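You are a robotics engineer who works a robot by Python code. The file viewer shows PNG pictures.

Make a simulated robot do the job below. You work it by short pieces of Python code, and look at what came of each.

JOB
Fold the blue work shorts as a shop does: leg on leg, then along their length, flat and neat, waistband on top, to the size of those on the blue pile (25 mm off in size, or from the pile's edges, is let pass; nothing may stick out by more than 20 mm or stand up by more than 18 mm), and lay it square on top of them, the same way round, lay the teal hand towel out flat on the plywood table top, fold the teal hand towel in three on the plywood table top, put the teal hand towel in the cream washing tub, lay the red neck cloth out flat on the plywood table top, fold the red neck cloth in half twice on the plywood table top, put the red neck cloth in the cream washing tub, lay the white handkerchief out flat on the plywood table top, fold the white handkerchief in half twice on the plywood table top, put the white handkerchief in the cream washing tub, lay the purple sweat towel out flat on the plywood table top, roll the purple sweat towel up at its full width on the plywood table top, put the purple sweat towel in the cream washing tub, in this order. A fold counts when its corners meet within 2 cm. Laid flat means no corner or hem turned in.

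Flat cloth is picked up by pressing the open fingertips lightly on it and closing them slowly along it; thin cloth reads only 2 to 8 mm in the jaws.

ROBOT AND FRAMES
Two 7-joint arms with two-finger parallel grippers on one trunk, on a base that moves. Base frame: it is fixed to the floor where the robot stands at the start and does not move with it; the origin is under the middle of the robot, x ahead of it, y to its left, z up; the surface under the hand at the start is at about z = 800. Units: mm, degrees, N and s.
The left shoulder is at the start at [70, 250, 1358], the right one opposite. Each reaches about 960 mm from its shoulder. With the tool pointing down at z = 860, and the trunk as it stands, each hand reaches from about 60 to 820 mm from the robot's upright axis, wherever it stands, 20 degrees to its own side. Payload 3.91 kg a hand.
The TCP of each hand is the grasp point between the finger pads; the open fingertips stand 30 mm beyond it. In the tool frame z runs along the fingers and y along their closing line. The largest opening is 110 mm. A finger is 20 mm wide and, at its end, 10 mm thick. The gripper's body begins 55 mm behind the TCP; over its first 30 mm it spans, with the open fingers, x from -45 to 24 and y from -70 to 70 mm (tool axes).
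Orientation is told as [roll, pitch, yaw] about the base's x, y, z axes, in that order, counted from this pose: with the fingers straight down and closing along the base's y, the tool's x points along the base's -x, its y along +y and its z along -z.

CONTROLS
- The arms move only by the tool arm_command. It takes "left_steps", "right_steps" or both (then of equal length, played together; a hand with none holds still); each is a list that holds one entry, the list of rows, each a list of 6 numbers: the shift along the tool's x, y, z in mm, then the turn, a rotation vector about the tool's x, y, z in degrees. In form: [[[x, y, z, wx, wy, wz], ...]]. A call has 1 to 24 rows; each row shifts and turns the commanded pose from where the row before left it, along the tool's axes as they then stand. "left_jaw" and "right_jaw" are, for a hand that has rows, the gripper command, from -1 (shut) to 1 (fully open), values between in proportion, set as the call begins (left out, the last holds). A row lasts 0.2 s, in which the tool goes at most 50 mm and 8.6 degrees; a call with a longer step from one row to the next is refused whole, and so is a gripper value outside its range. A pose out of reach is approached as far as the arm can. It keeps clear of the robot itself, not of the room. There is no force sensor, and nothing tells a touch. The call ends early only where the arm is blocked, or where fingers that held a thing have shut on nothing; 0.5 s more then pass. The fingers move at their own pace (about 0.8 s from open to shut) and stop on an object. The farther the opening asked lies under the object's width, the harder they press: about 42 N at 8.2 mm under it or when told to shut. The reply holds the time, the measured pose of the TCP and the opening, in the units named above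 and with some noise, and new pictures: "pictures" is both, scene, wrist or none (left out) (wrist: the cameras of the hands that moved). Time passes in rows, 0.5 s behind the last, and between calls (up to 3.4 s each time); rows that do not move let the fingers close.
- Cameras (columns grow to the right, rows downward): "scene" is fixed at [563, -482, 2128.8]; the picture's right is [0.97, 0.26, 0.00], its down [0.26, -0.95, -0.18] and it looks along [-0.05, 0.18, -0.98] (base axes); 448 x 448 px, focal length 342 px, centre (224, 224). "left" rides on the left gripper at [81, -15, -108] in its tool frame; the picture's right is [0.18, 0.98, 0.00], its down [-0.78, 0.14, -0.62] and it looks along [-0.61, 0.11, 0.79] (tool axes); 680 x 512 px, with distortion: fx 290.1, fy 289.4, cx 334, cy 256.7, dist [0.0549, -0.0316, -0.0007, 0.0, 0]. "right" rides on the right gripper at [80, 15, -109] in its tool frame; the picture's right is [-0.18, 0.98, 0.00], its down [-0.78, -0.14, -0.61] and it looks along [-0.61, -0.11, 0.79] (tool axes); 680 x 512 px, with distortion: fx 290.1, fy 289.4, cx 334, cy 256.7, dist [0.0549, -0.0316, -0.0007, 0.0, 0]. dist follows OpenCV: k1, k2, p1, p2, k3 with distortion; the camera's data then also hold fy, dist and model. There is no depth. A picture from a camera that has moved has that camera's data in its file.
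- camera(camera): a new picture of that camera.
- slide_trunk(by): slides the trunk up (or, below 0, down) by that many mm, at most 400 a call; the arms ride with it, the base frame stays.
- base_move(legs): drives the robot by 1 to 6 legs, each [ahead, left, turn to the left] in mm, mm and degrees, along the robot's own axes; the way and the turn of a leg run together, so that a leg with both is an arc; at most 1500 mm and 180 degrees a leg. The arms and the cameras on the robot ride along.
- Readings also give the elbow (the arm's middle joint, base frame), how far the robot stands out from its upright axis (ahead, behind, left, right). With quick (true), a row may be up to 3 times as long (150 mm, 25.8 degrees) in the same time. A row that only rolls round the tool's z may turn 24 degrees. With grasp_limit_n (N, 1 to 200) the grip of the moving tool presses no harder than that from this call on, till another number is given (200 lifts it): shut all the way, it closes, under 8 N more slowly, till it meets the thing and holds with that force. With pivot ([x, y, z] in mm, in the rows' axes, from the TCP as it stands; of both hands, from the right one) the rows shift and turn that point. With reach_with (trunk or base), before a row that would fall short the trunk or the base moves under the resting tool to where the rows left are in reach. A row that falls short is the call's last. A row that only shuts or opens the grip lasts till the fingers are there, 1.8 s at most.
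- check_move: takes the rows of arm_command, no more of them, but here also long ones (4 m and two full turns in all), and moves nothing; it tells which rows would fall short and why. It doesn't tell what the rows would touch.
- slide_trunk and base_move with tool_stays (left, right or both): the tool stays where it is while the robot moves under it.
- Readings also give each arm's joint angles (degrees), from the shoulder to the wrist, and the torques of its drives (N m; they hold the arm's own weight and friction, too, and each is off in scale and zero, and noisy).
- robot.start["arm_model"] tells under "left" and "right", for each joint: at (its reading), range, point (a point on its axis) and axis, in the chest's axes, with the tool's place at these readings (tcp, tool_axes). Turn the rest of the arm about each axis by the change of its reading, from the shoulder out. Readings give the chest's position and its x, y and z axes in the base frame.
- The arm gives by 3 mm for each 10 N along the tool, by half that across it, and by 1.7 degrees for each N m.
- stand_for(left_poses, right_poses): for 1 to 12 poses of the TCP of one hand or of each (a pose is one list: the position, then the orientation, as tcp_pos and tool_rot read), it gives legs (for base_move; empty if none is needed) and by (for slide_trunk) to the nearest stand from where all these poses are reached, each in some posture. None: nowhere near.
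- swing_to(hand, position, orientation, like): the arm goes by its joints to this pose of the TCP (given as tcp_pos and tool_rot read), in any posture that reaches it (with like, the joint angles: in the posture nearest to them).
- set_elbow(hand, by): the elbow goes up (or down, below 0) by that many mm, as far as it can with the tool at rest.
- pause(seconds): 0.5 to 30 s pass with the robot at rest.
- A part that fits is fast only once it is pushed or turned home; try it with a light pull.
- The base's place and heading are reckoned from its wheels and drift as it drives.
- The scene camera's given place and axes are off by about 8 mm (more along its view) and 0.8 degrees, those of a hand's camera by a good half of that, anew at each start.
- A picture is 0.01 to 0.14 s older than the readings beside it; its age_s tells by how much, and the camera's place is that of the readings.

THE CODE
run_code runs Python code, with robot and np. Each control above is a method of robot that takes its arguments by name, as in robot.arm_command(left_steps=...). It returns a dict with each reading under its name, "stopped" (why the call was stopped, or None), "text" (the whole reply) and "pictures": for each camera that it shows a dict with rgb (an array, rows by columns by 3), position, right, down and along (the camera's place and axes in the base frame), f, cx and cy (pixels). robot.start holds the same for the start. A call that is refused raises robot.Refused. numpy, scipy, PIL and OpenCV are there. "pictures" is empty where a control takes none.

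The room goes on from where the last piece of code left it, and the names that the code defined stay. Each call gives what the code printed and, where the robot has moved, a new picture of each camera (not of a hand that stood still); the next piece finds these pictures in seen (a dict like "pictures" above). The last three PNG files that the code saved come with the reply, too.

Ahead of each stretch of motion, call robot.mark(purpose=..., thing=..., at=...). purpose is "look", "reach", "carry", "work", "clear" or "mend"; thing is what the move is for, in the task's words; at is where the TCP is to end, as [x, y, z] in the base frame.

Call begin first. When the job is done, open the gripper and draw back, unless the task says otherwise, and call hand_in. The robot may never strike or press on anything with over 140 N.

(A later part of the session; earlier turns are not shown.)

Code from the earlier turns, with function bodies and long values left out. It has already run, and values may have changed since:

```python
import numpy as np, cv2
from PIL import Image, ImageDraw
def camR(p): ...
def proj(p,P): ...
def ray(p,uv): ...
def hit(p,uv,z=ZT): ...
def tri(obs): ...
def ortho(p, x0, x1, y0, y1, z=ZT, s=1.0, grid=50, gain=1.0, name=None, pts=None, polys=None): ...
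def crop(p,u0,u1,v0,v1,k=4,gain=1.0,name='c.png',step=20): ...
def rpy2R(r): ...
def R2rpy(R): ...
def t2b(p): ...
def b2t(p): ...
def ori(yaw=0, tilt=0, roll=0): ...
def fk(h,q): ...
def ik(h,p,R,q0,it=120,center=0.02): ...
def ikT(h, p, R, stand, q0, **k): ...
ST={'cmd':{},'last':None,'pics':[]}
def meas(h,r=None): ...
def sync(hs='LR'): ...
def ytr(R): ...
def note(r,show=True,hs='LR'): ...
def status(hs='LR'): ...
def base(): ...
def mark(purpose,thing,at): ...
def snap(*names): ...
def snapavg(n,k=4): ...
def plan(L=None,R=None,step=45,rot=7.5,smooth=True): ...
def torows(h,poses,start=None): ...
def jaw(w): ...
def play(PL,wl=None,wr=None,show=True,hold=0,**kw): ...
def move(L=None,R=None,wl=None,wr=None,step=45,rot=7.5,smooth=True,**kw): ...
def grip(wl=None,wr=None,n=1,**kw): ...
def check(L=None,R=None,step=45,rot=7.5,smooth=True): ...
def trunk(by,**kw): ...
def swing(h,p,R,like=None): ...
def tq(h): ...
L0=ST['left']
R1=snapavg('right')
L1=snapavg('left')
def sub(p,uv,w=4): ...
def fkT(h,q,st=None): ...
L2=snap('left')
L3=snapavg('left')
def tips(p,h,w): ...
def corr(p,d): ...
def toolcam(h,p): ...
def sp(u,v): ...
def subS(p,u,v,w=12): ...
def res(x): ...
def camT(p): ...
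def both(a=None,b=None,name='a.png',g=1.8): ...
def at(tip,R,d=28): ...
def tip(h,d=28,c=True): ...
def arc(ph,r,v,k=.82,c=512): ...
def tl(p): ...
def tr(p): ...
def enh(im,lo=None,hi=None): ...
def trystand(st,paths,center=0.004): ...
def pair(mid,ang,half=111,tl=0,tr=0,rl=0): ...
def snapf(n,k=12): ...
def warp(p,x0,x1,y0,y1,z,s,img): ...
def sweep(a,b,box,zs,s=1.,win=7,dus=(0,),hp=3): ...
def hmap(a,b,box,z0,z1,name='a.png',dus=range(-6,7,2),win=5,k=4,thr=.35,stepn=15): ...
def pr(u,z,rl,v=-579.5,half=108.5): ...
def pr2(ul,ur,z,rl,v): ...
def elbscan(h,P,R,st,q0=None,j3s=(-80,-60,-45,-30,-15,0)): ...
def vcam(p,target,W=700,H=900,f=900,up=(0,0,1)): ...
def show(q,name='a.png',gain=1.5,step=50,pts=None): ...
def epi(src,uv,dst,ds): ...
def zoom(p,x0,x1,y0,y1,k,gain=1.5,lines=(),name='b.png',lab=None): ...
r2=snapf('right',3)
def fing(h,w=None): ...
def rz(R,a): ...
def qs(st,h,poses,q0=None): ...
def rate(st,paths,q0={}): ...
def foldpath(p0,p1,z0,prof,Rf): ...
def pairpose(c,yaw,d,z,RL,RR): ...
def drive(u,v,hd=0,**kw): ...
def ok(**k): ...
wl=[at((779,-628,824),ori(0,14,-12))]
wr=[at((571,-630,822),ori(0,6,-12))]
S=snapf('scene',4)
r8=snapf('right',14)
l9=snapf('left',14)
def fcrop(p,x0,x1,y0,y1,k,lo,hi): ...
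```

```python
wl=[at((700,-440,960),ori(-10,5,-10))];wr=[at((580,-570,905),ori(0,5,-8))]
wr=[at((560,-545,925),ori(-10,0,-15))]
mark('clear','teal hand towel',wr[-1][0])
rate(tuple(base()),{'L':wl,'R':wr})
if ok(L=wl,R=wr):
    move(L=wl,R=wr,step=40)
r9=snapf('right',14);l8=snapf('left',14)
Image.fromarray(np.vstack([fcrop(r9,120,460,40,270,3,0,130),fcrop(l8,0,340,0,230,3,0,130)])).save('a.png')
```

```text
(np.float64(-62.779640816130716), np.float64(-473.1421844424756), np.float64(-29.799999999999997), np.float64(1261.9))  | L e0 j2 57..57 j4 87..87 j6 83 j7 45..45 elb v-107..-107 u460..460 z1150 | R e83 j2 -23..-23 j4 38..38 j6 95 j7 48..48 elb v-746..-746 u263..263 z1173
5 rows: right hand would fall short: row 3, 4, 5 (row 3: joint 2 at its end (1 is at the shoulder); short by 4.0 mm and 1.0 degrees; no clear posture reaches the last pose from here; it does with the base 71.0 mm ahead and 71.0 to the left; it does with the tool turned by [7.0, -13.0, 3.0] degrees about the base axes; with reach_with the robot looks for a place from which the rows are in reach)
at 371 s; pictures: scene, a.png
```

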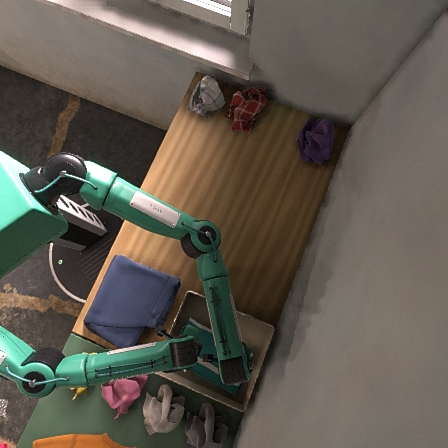

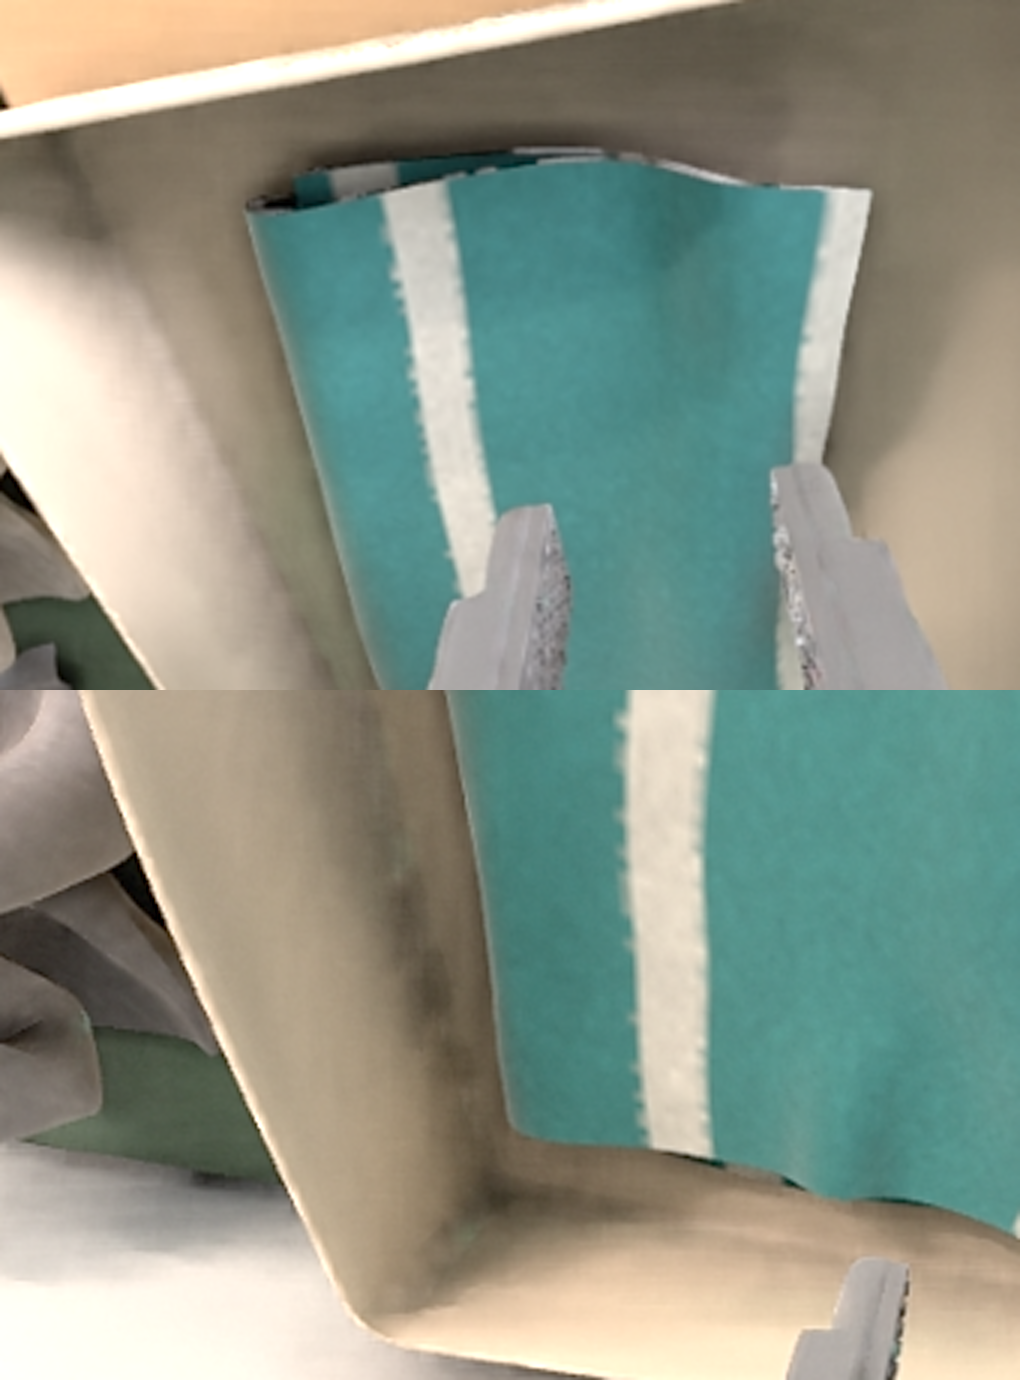

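```python
wl=[at((690,-500,945),ori(-35,8,0)),at((580,-465,925),ori(-75,12,0))];wr=[at((540,-690,965),ori(-15,0,0)),at((460,-760,985),ori(-30,0,10))]
mark('clear','teal hand towel',wl[-1][0])
rate(tuple(base().round()),{'L':wl,'R':wr})
if ok(L=wl,R=wr):
    move(L=wl,R=wr,step=45,rot=8.4)
    l8=snapf('left',14);S=snapf('scene',6)
    Image.fromarray(fcrop(l8,60,480,80,310,3,0,130)).save('a.png')
    ortho(S,470,880,-830,-430,z=825,s=2.4,gain=1.6,name='b.png',grid=20)
```

```text
(np.float64(-63.0), np.float64(-473.0), np.float64(-30.0), np.float64(1262.0))  | L e0 j2 50..63 j4 87..108 j6 85 j7 -1..28 elb v-159..-73 u444..484 z1151 | R e0 j2 -1..19 j4 64..89 j6 88 j7 51..69 elb v-1011..-891 u142..229 z1192
11 rows: every row is in reach
L t 373.8 [ 577.5 -458.6  951.5] [-74.9  12.3   0. ] err [-1.   0.7 -0.9] 0.3 w 40.3 q [ 52  63 -61 110  73 -77  -2] elb [ 435.  -71. 1148.]
R t 373.8 [ 457.  -764.5 1012.8] [-29.6   0.3   9.9] err [-0.6 -0.3  0.2] 0.4 w 40.0 q [ 72  18 -75  90  76 -89  68] elb [  136. -1003.  1152.]
at 374 s; pictures: scene, right, left, a.png, b.png
```

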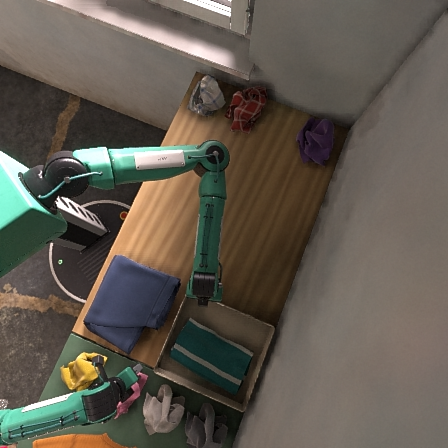

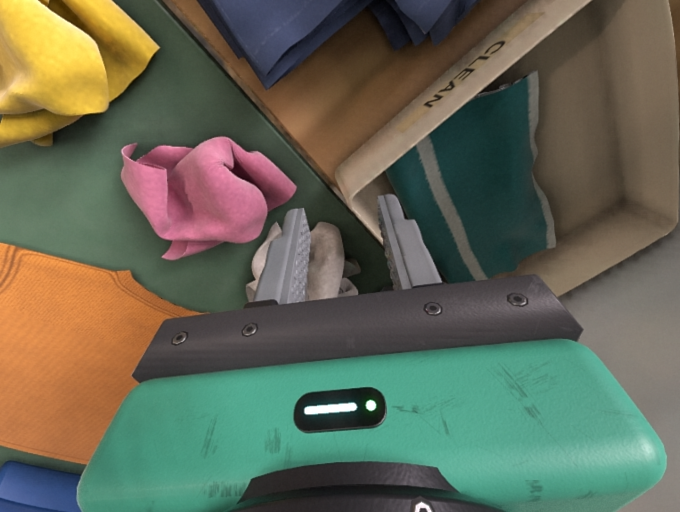

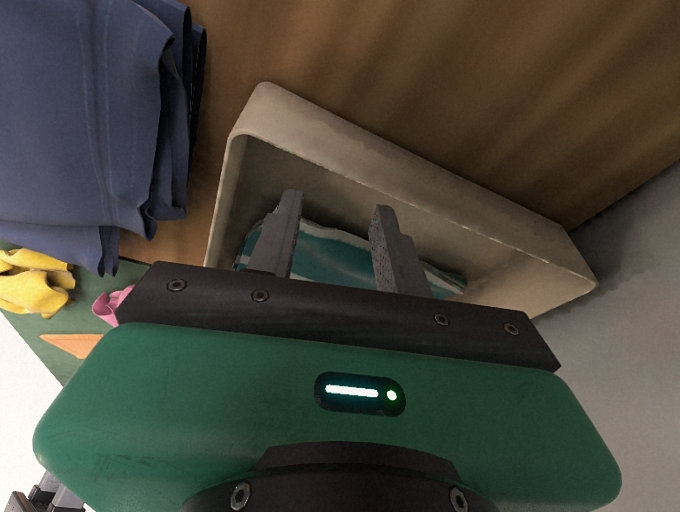

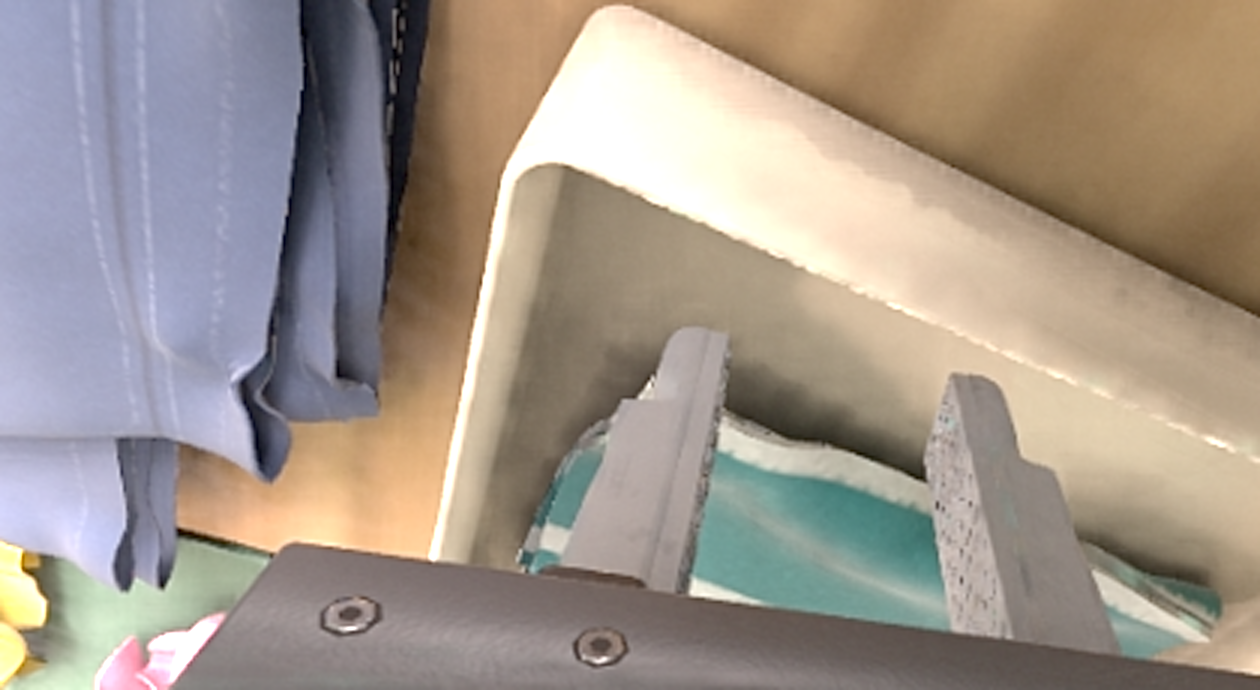

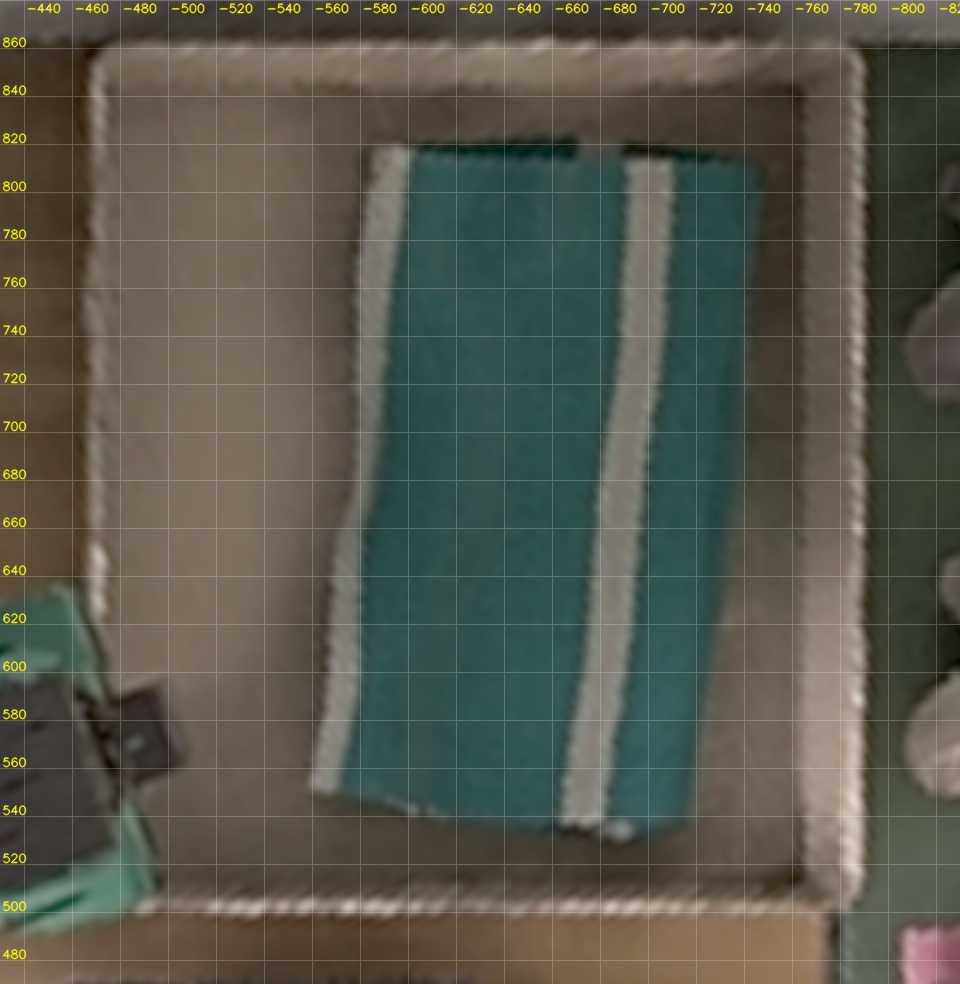

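```python
la=l8
mark('reach','red neck cloth',(520,-400,975))
move(L=[at((520,-410,945),ori(-75,10,0))],step=40)
lb=snapf('left',14)
Image.fromarray(fcrop(lb,100,520,0,310,3,0,150)).save('a.png')
Z,Q=hmap(la,lb,(380,500,-760,-420),805,880,name='b.png',k=4,dus=range(-3,4,1),stepn=10)
```

```text
L t 374.9 [ 518.2 -404.6  971.2] [-74.9  10.5   0.3] err [-0.5  0.7 -1.4] 0.6 w 40.3 q [ 48  74 -60 123  74 -77   2] elb [ 401.  -16. 1184.]
score 0.574 du -1
at 375 s; pictures: scene, left, a.png, b.png
```

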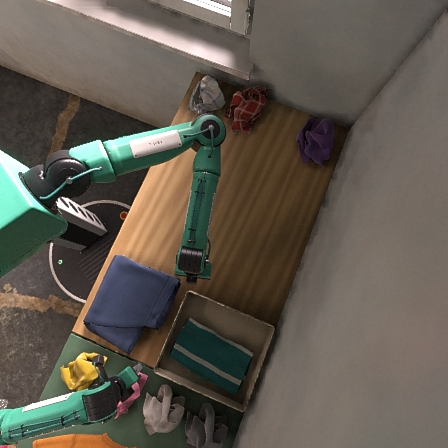

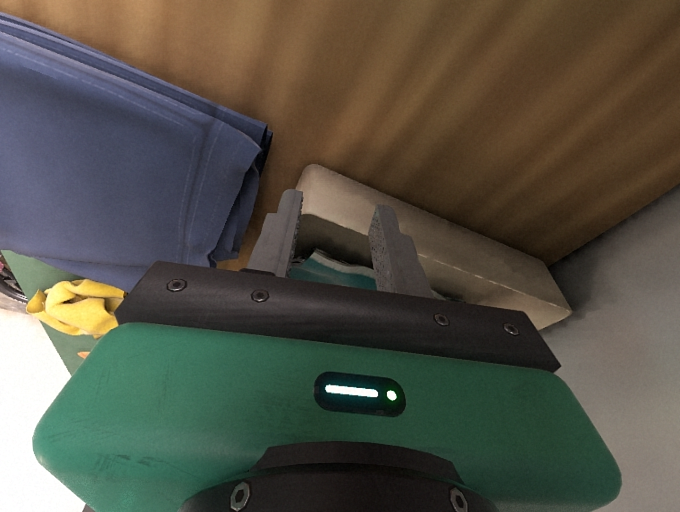

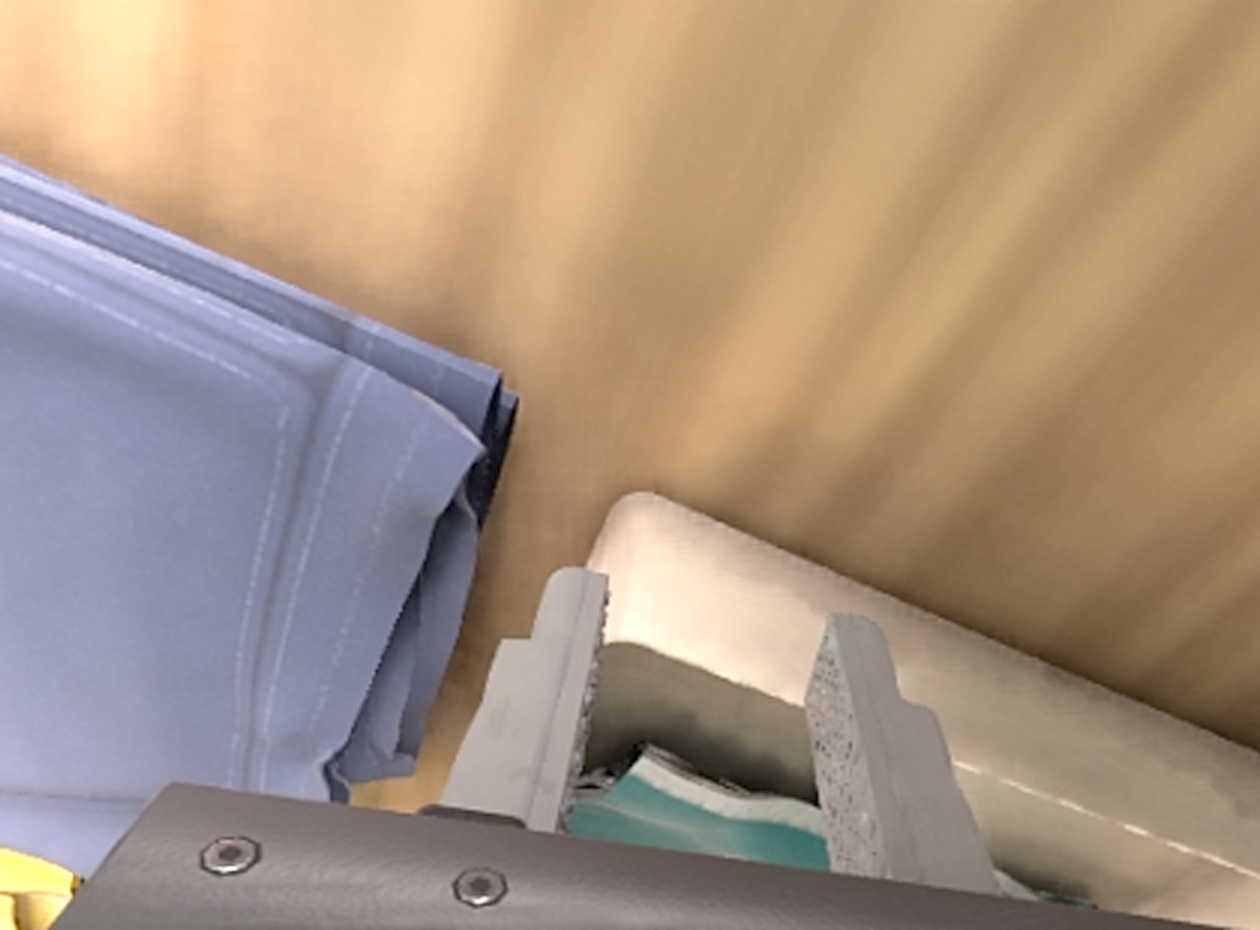

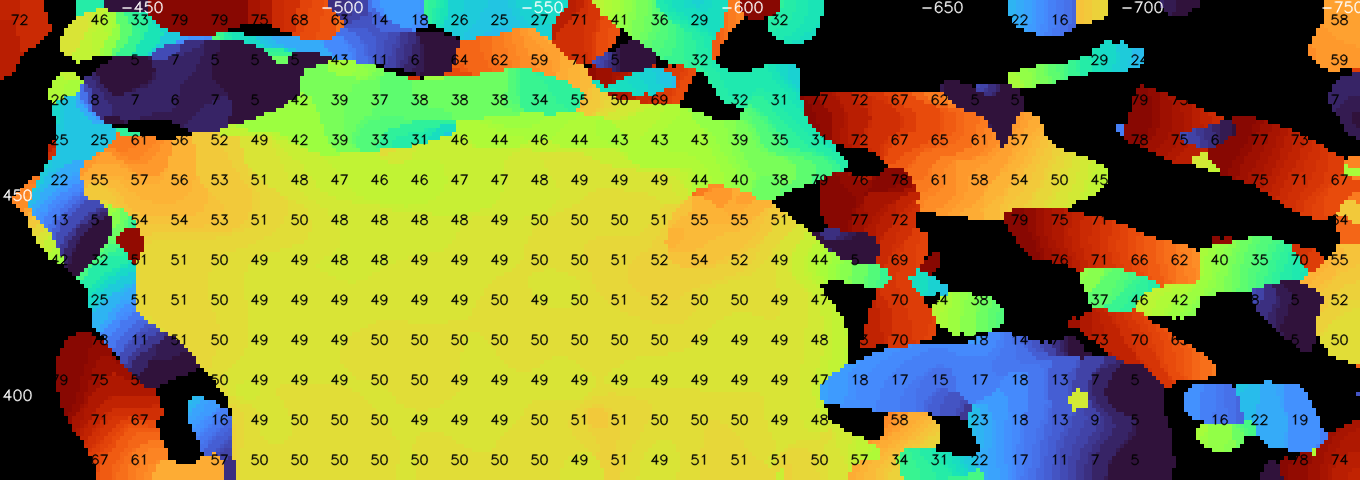

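```python
mark('reach','red neck cloth',(400,220,1010))
trunk(95)
drive(-60,-244,0)
lr0=snapf('left',6)
wl=[((395,235,1015),ori(-10,0,0))]
rate(tuple(base().round()),{'L':wl})
move(L=wl,wl=50,rot=8.4)
lr1=snapf('left',8);S=snapf('scene',6)
Image.fromarray(cv2.resize(enh(lr1['rgb'],0,200)[:330],None,fx=2,fy=2,interpolation=cv2.INTER_CUBIC)).save('a.png')
Image.fromarray(cv2.resize(enh(lr0['rgb'],0,200),None,fx=2,fy=2,interpolation=cv2.INTER_CUBIC)).save('b.png')
```

```text
L t 376.6 [ 518.4 -404.5 1065.3] [-75.   10.4   0.2] err [0. 0. 0.] 0.0 w 40.3 q [ 50  74 -62 123  74 -76   2] elb [ 401.  -16. 1281.]
R t 376.6 [ 457.4 -764.5 1106.9] [-29.6   0.1   9.7] err [0. 0. 0.] 0.0 w 40.0 q [ 72  18 -75  90  76 -90  68] elb [  137. -1003.  1246.]
base [ -62.8 -473.1  -29.8 1357. ]
L t 379.1 [ 412.5  106.5 1066.1] [-45.1  10.2   0.1] err [0. 0. 0.] 0.0 w 40.3 q [ 50  74 -62 123  75 -76   2] elb [ 118.  386. 1281.]
R t 379.1 [ 539.  -236.1 1107.2] [0.3 0.1 9.8] err [0. 0. 0.] 0.0 w 40.0 q [ 72  18 -75  90  77 -90  68] elb [ 379. -603. 1246.]
base [ -58.5 -240.8   -0.1 1357.1]
(np.float64(-58.0), np.float64(-241.0), np.float64(-0.0), np.float64(1357.0))  | L e0 j2 80..80 j4 110..110 j6 75 j7 20..20 elb v400..400 u78..78 z1302
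L t 380.6 [ 394.4  235.6 1014.4] [-9.9 -0.2 -0.2] err [-0.6  0.6 -0.6] 0.3 w 50.2 q [ 43  81 -62 112  77 -75  21] elb [  74.  399. 1306.]
at 381 s; pictures: scene, right, left, a.png, b.png
```

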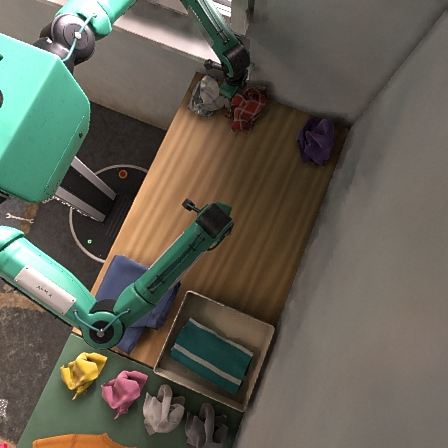

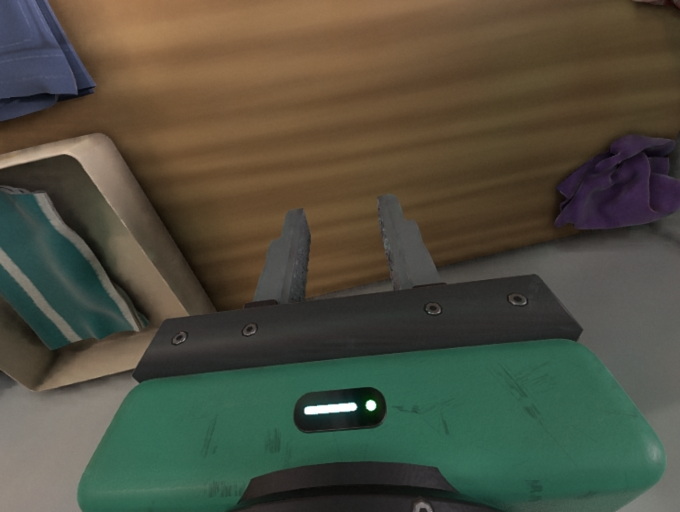

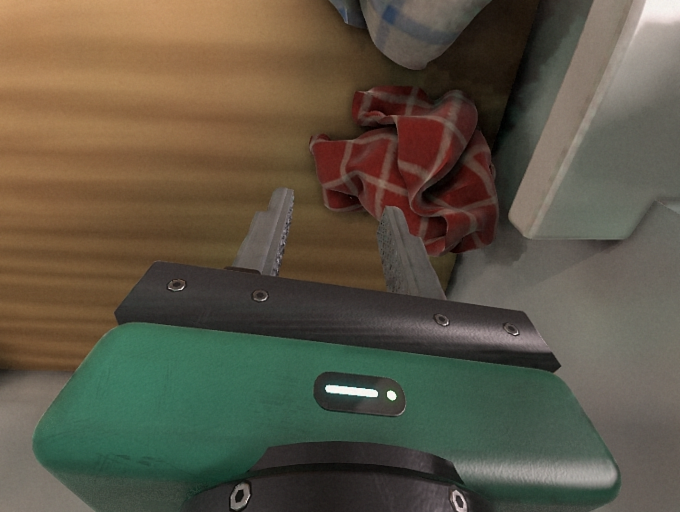

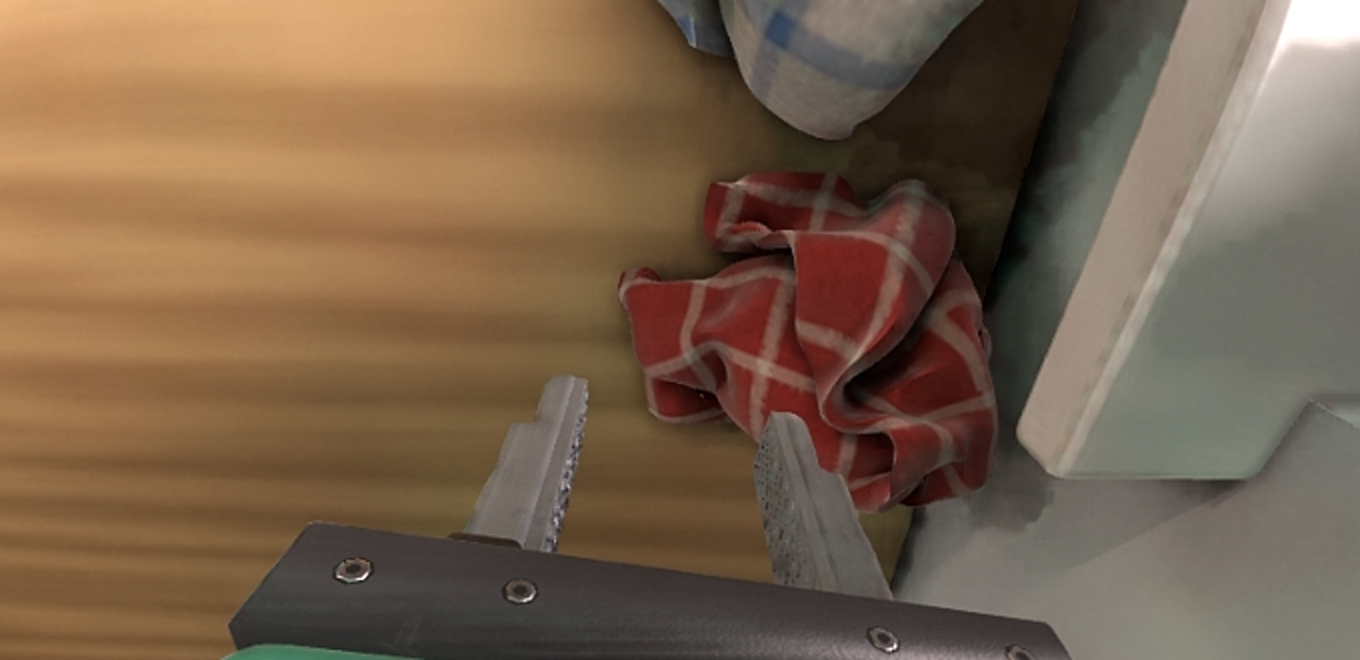

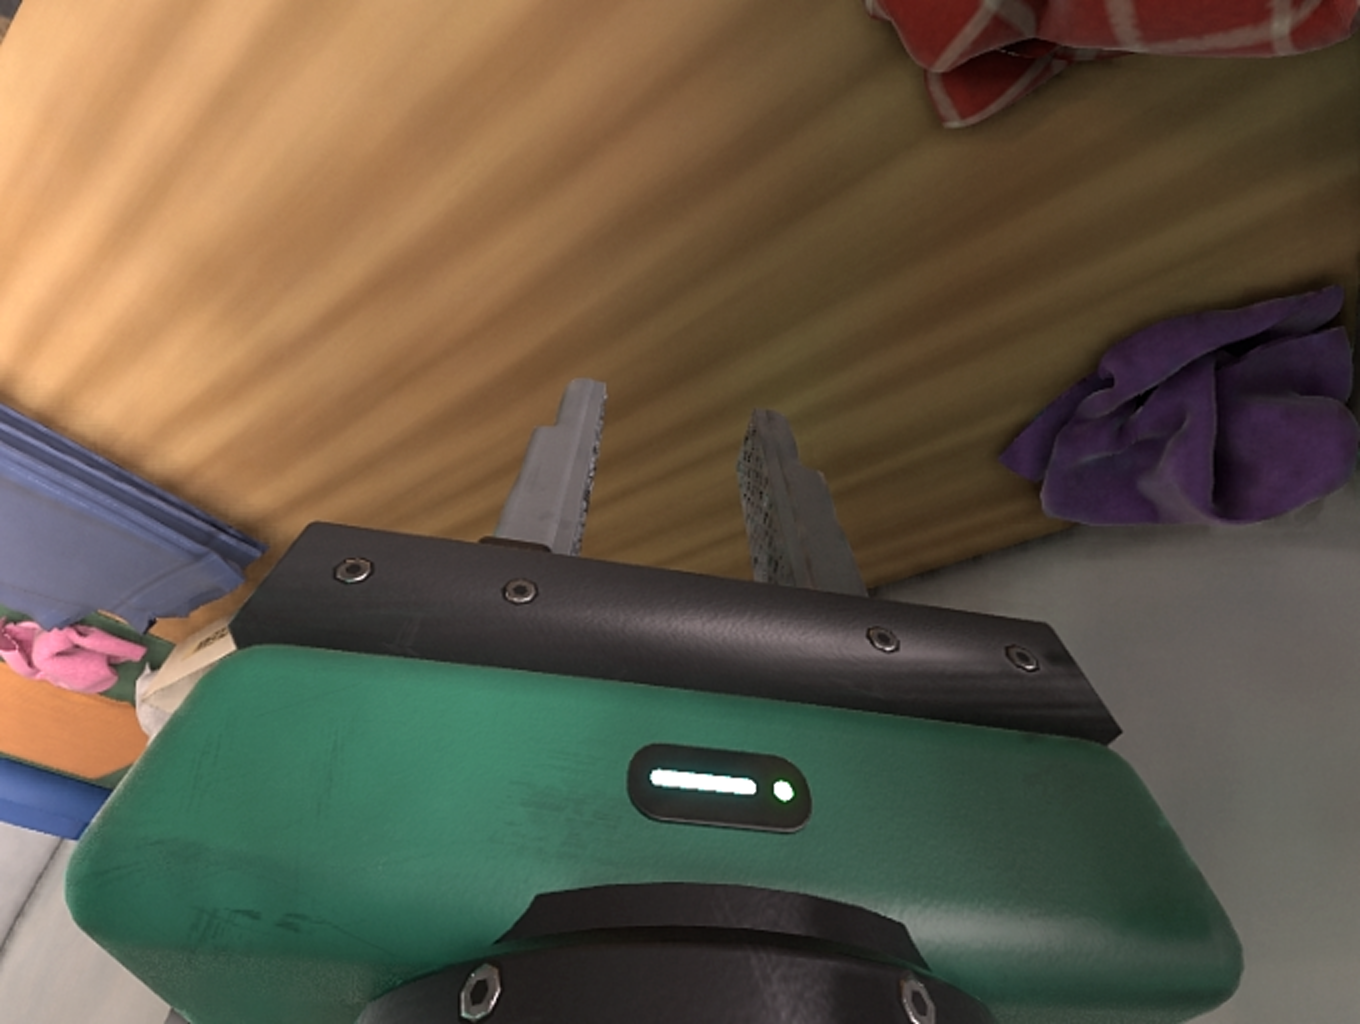

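```python
def hitv(p,uv,v):
    d=ray(p,uv);o=np.asarray(p['position']);return o+d*(v-o[1])/d[1]
print('handle',hitv(r2,(648,190),490).round(),hitv(r2,(668,155),450).round())
lr1=snapf('left',16)
Image.fromarray(fcrop(lr1,295,515,75,265,6,0,150)).save('a.png')
cands=[p for p in ST['pics'] if p['name']!='scene' and p['t'] is not None and p['t']>179]
sc=[]
for i,p in enumerate(cands):
    uv=proj(p,np.array([[420,280,840],[380,220,820],[480,220,820],[420,380,850]],float))
    if (uv[:,0]>0).all() and (uv[:,0]<680).all() and (uv[:,1]>0).all() and (uv[:,1]<330).all():
        sc.append((np.linalg.norm(np.array(p['position'])-[420,280,840]).round(),i,p['name'],p['t'],np.round(p['position']),'f32' in p))
for s in sorted(sc,key=lambda s:s[0])[:30]: print(s)
```

```text
handle [-304.  490. 1411.] [-283.  450. 1293.]
(np.float64(312.0), 95, 'left', 380.6, array([ 313.,  235., 1129.]), True)
(np.float64(312.0), 96, 'left', 380.6, array([ 313.,  235., 1129.]), True)
(np.float64(540.0), 49, 'left', 311.7, array([ 224., -210.,  955.]), True)
(np.float64(635.0), 12, 'left', 203.7, array([ 495.,  -72., 1363.]), True)
at 381 s; pictures: a.png
```

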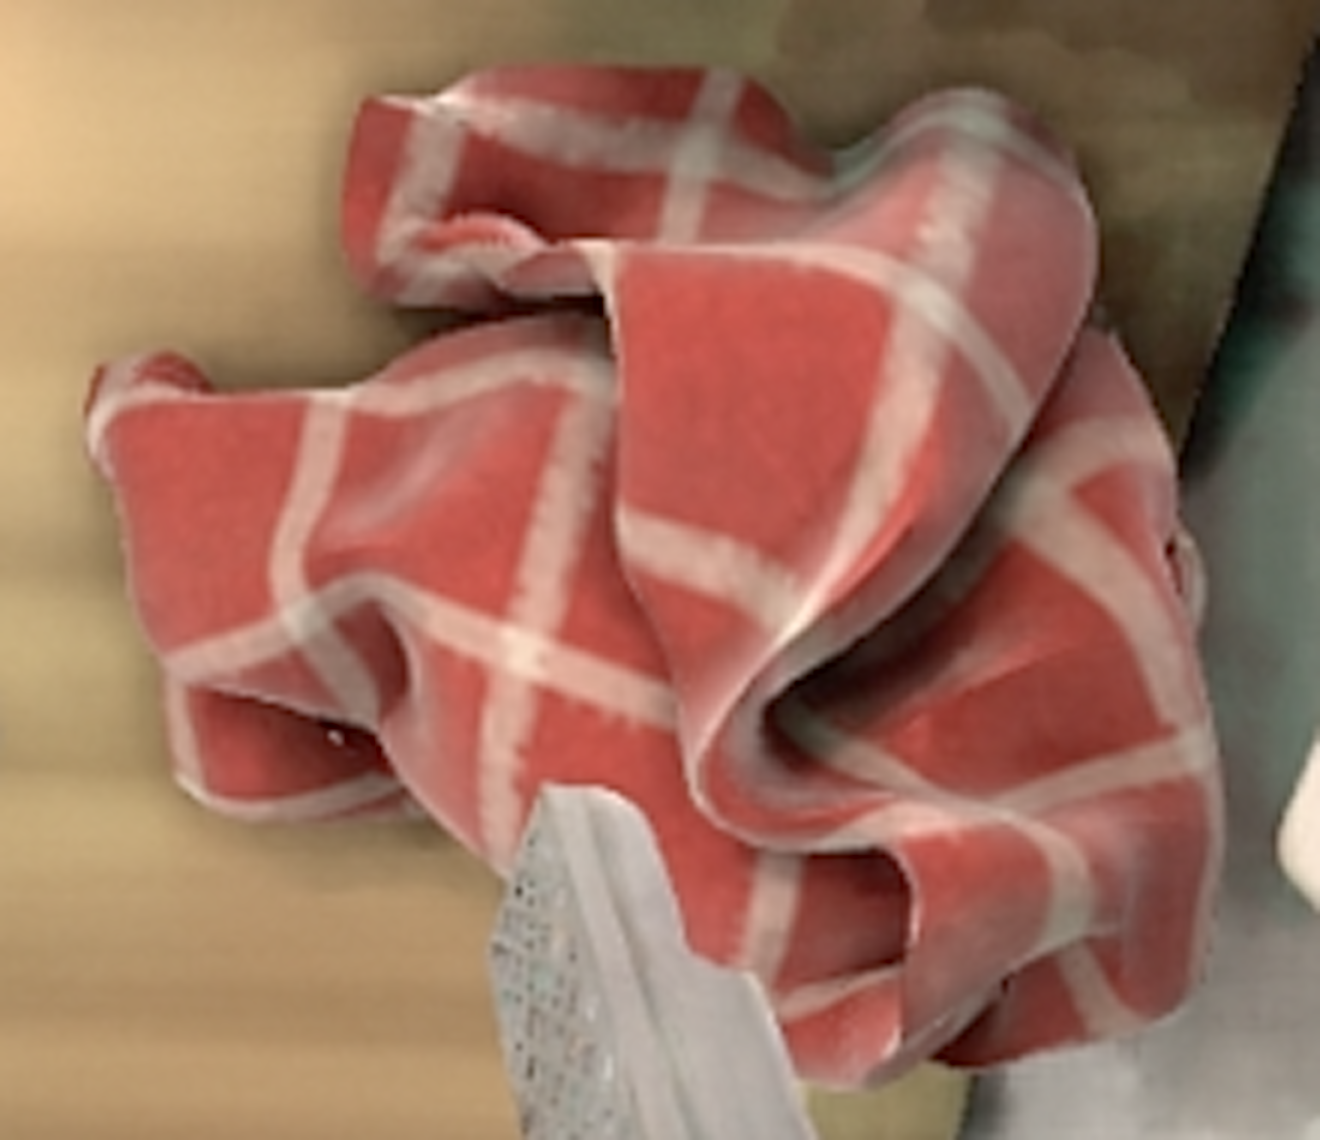

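```python
allp=[p for p in ST['pics'] if p['name']!='scene']+[L0,L1,L2,L3,R1]
sc=[]
for i,p in enumerate(allp):
    uv=proj(p,np.array([[480,222,812]],float))[0]
    if 5<uv[0]<675 and 5<uv[1]<330:
        sc.append((np.linalg.norm(np.array(p['position'])-[470,230,820]).round(),i,p['name'],p.get('t'),np.round(p['position'])))
sc=sorted(sc,key=lambda s:s[0]);sel=[]
for s in sc:
    if all(np.linalg.norm(s[4]-t[4])>90 for t in sel): sel.append(s)
for s in sel[:8]: print(s)
ims=[]
for s in sel[:6]:
    p=allp[s[1]];q=vcam(p,(450,250,825),W=500,H=450,f=s[0]*2.4,up=(0,0,1));ims.append(show(q,None,gain=1.8,step=1000))
Image.fromarray(np.vstack([np.hstack(ims[:3]),np.hstack(ims[3:6])])).save('a.png')
```

```text
(np.float64(194.0), 41, 'left', None, array([407.,  97., 946.]))
(np.float64(279.0), 42, 'right', None, array([223., 108., 865.]))
(np.float64(281.0), 38, 'left', 82.5, array([ 339.,   95., 1029.]))
(np.float64(296.0), 104, 'left', 184.8, array([ 479.,  235., 1115.]))
(np.float64(333.0), 127, 'left', 263.6, array([ 438.,  126., 1134.]))
(np.float64(347.0), 196, 'left', 380.6, array([ 313.,  235., 1129.]))
(np.float64(417.0), 32, 'left', 66.4, array([116.,  65., 966.]))
(np.float64(438.0), 173, 'right', 346.8, array([ 213.,  -67., 1013.]))
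at 381 s; pictures: a.png
```

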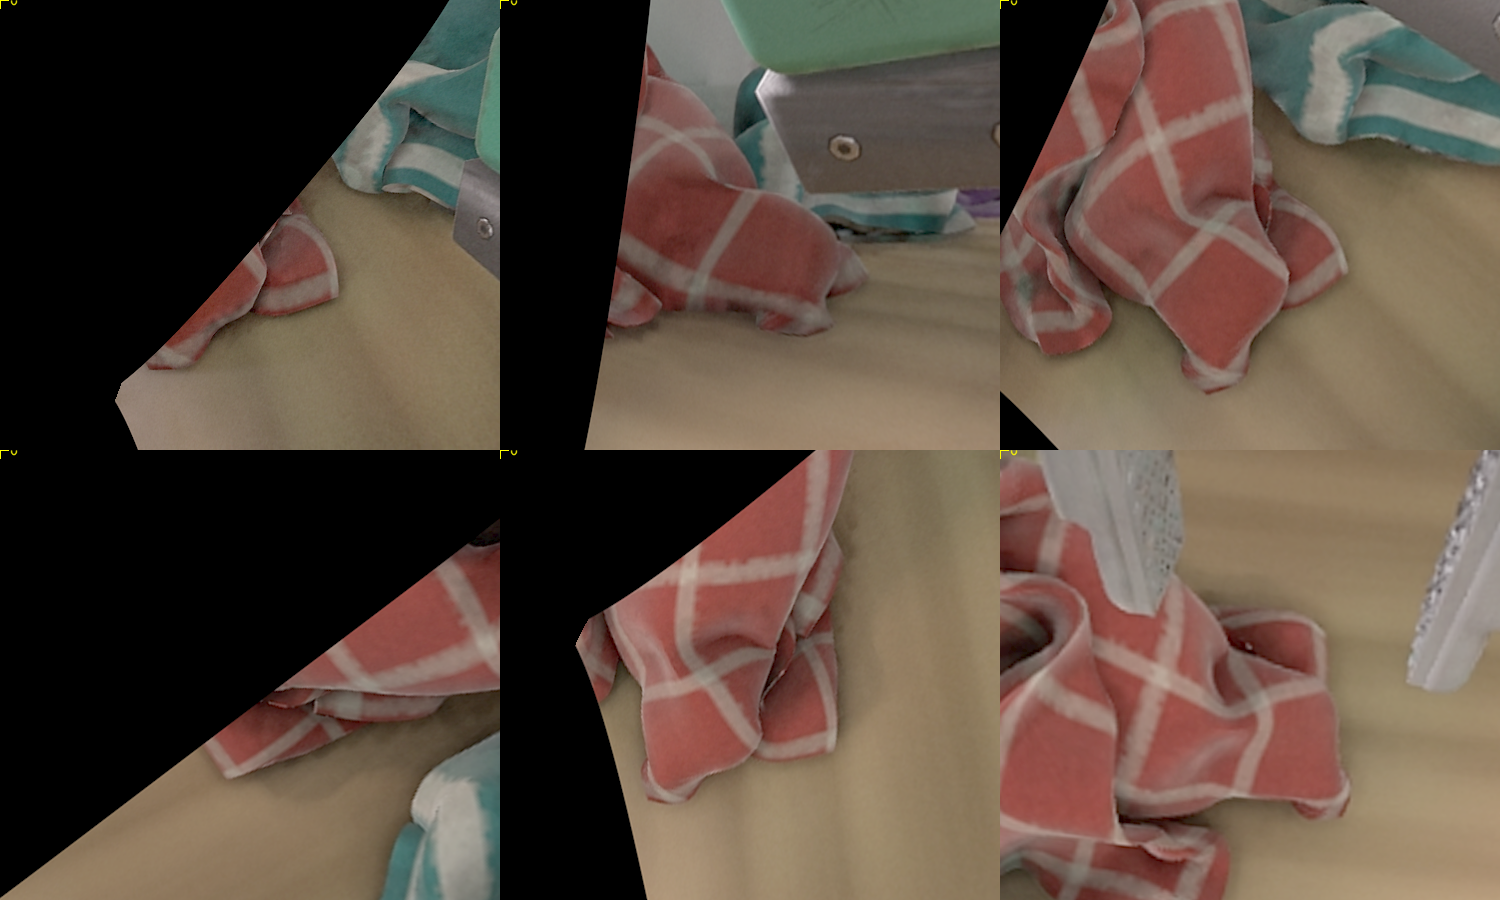

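```python
Image.fromarray(np.hstack([ortho(p,400,520,180,300,z=808,s=5,gain=1.8,grid=10) for p in (allp[127],lr1,allp[104])])).save('a.png')
```

```text
at 381 s; pictures: a.png
```

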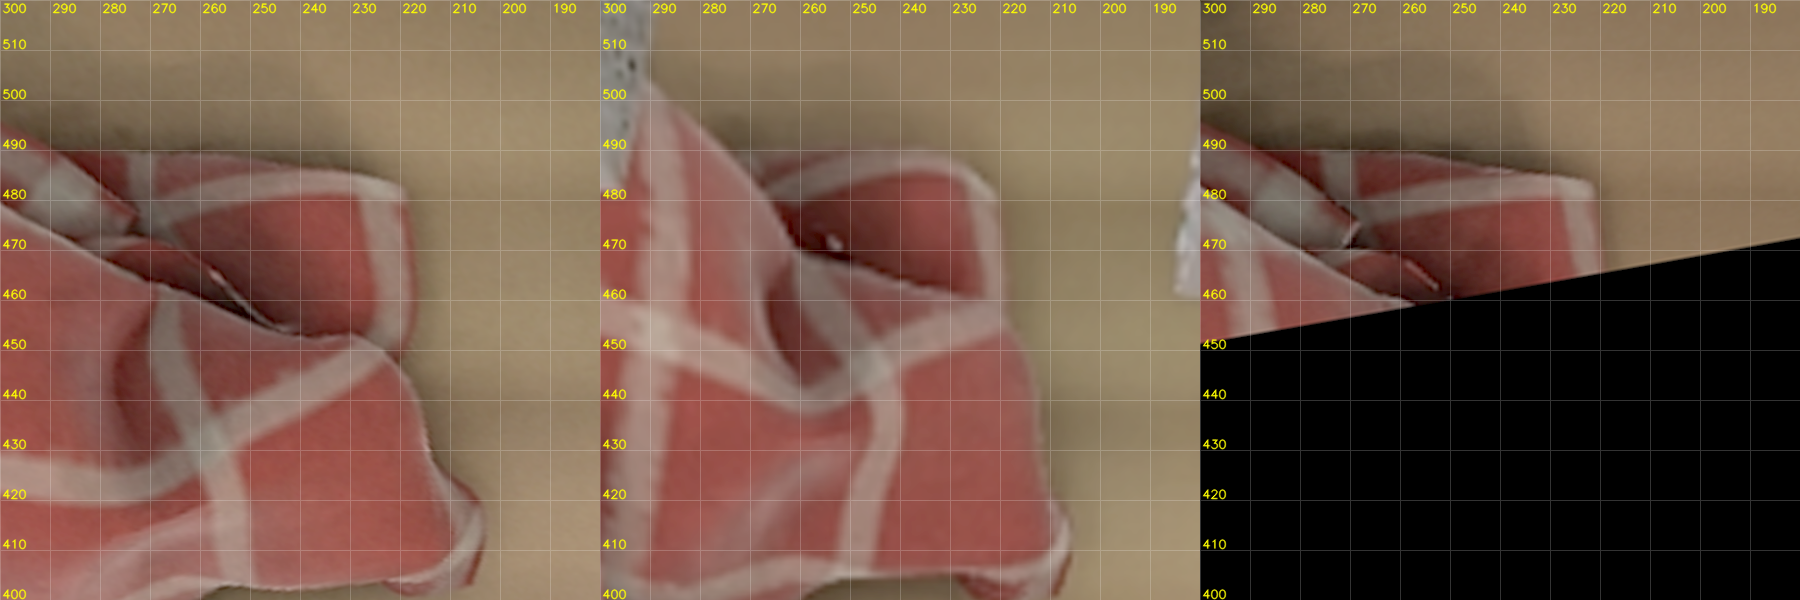

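```python
Z,Q=hmap(allp[38],lr1,(350,500,190,380),805,910,name='b.png',k=5,dus=range(-6,7,2),thr=.3,stepn=10)
ortho(lr1,350,500,190,380,z=860,s=5,gain=1.8,grid=10,name='a.png')
```

```text
score 0.499 du 4
at 381 s; pictures: b.png, a.png
```

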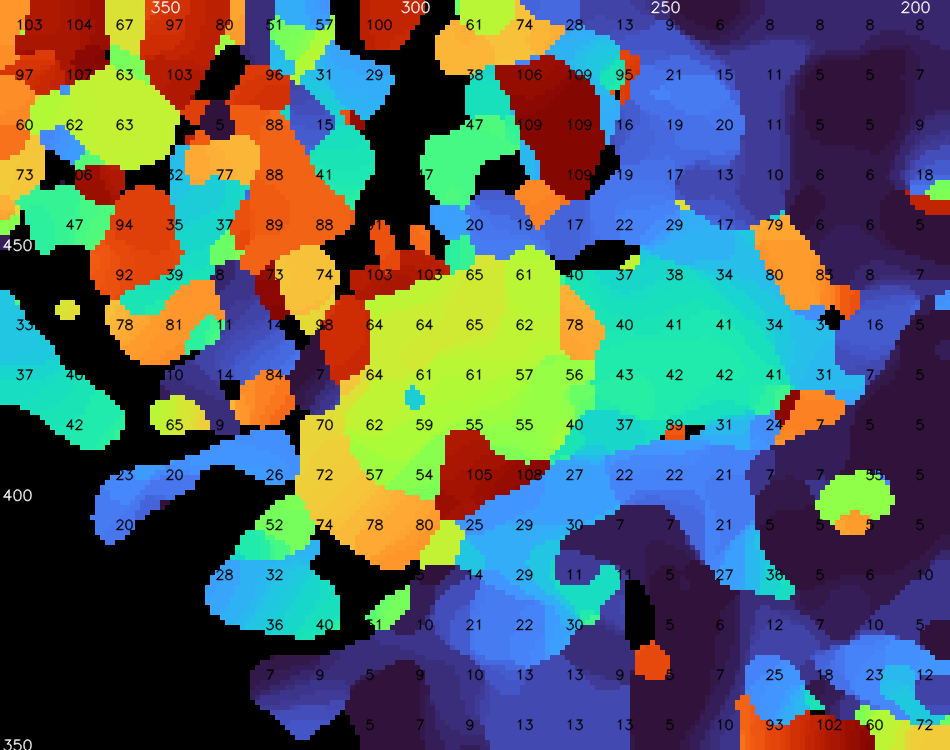

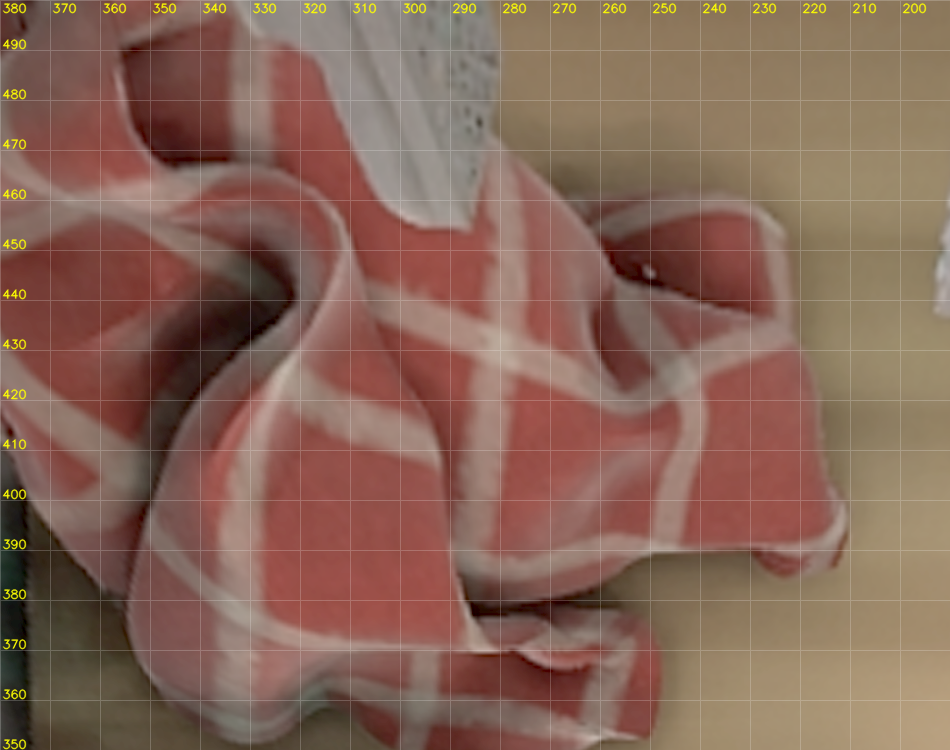

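```python
Rp=ori(75,0,0)
wl=[at((415,240,930),ori(45,0,0)),at((425,243,865),Rp),at((425,243,822),Rp)]
rate(tuple(base().round()),{'L':wl})
mark('reach','red neck cloth',wl[-1][0])
move(L=wl,wl=62,rot=8.4,step=[45,40,25])
grip(wl=0,grasp_limit_n=40)
wl=[at((428,235,900),Rp),at((480,130,1100),ori(50,0,-10)),at((560,-20,1300),ori(20,20,-20))]
wr=[None,((540,-280,1080),ori(0,0,35)),((540,-300,1040),ori(0,0,68))]
mark('carry','red neck cloth',wl[-1][0])
if ST['last']['left_width']>0.6 and ok(L=wl,R=wr):
    move(L=wl,R=wr,rot=8.4,step=45)
    note(robot.pause(seconds=1.0),False)
    r1=snapf('right',1);S=snapf('scene',2)
    vr=vcam(r1,(560,-20,1060),W=700,H=1000,f=700);show(vr,'a.png')
    crop(S,210,330,90,220,k=7,gain=1.5,name='b.png')
```

```text
(np.float64(-58.0), np.float64(-241.0), np.float64(-0.0), np.float64(1357.0))  | L e0 j2 65..74 j4 90..103 j6 71 j7 73..101 elb v365..390 u98..119 z1209
L t 383.6 [424.3 242.9 850.1] [74.7 -0.2 -0.1] err [-0.7 -0.1  0.1] 0.4 w 62.1 q [ 33  66 -64  92  67 -63 100] elb [ 116.  366. 1215.]
L t 388.7 [425.2 242.9 849.8] [75.1  0.1  0.1] err [ 0.2 -0.1 -0.2] 0.2 w 2.9 q [ 33  66 -64  91  67 -64 101] elb [ 117.  365. 1214.]
13 rows: every row is in reach
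L t 392.5 [ 547.9  -14.5 1324.9] [ 20.1  19.8 -19.9] err [-0.   0.3  0.2] 0.2 w 2.9 q [ 78  48 -52 111  75 -97  79] elb [ 289.  291. 1309.]
R t 392.5 [ 539.9 -299.4 1040.1] [-0.1 -0.3 68.1] err [-0.1  0.6  0.1] 0.2 w 40.0 q [ 39  32 -49  89 109 -57  21] elb [ 238. -696. 1098.]
at 394 s; pictures: scene, right, left, a.png, b.png
```

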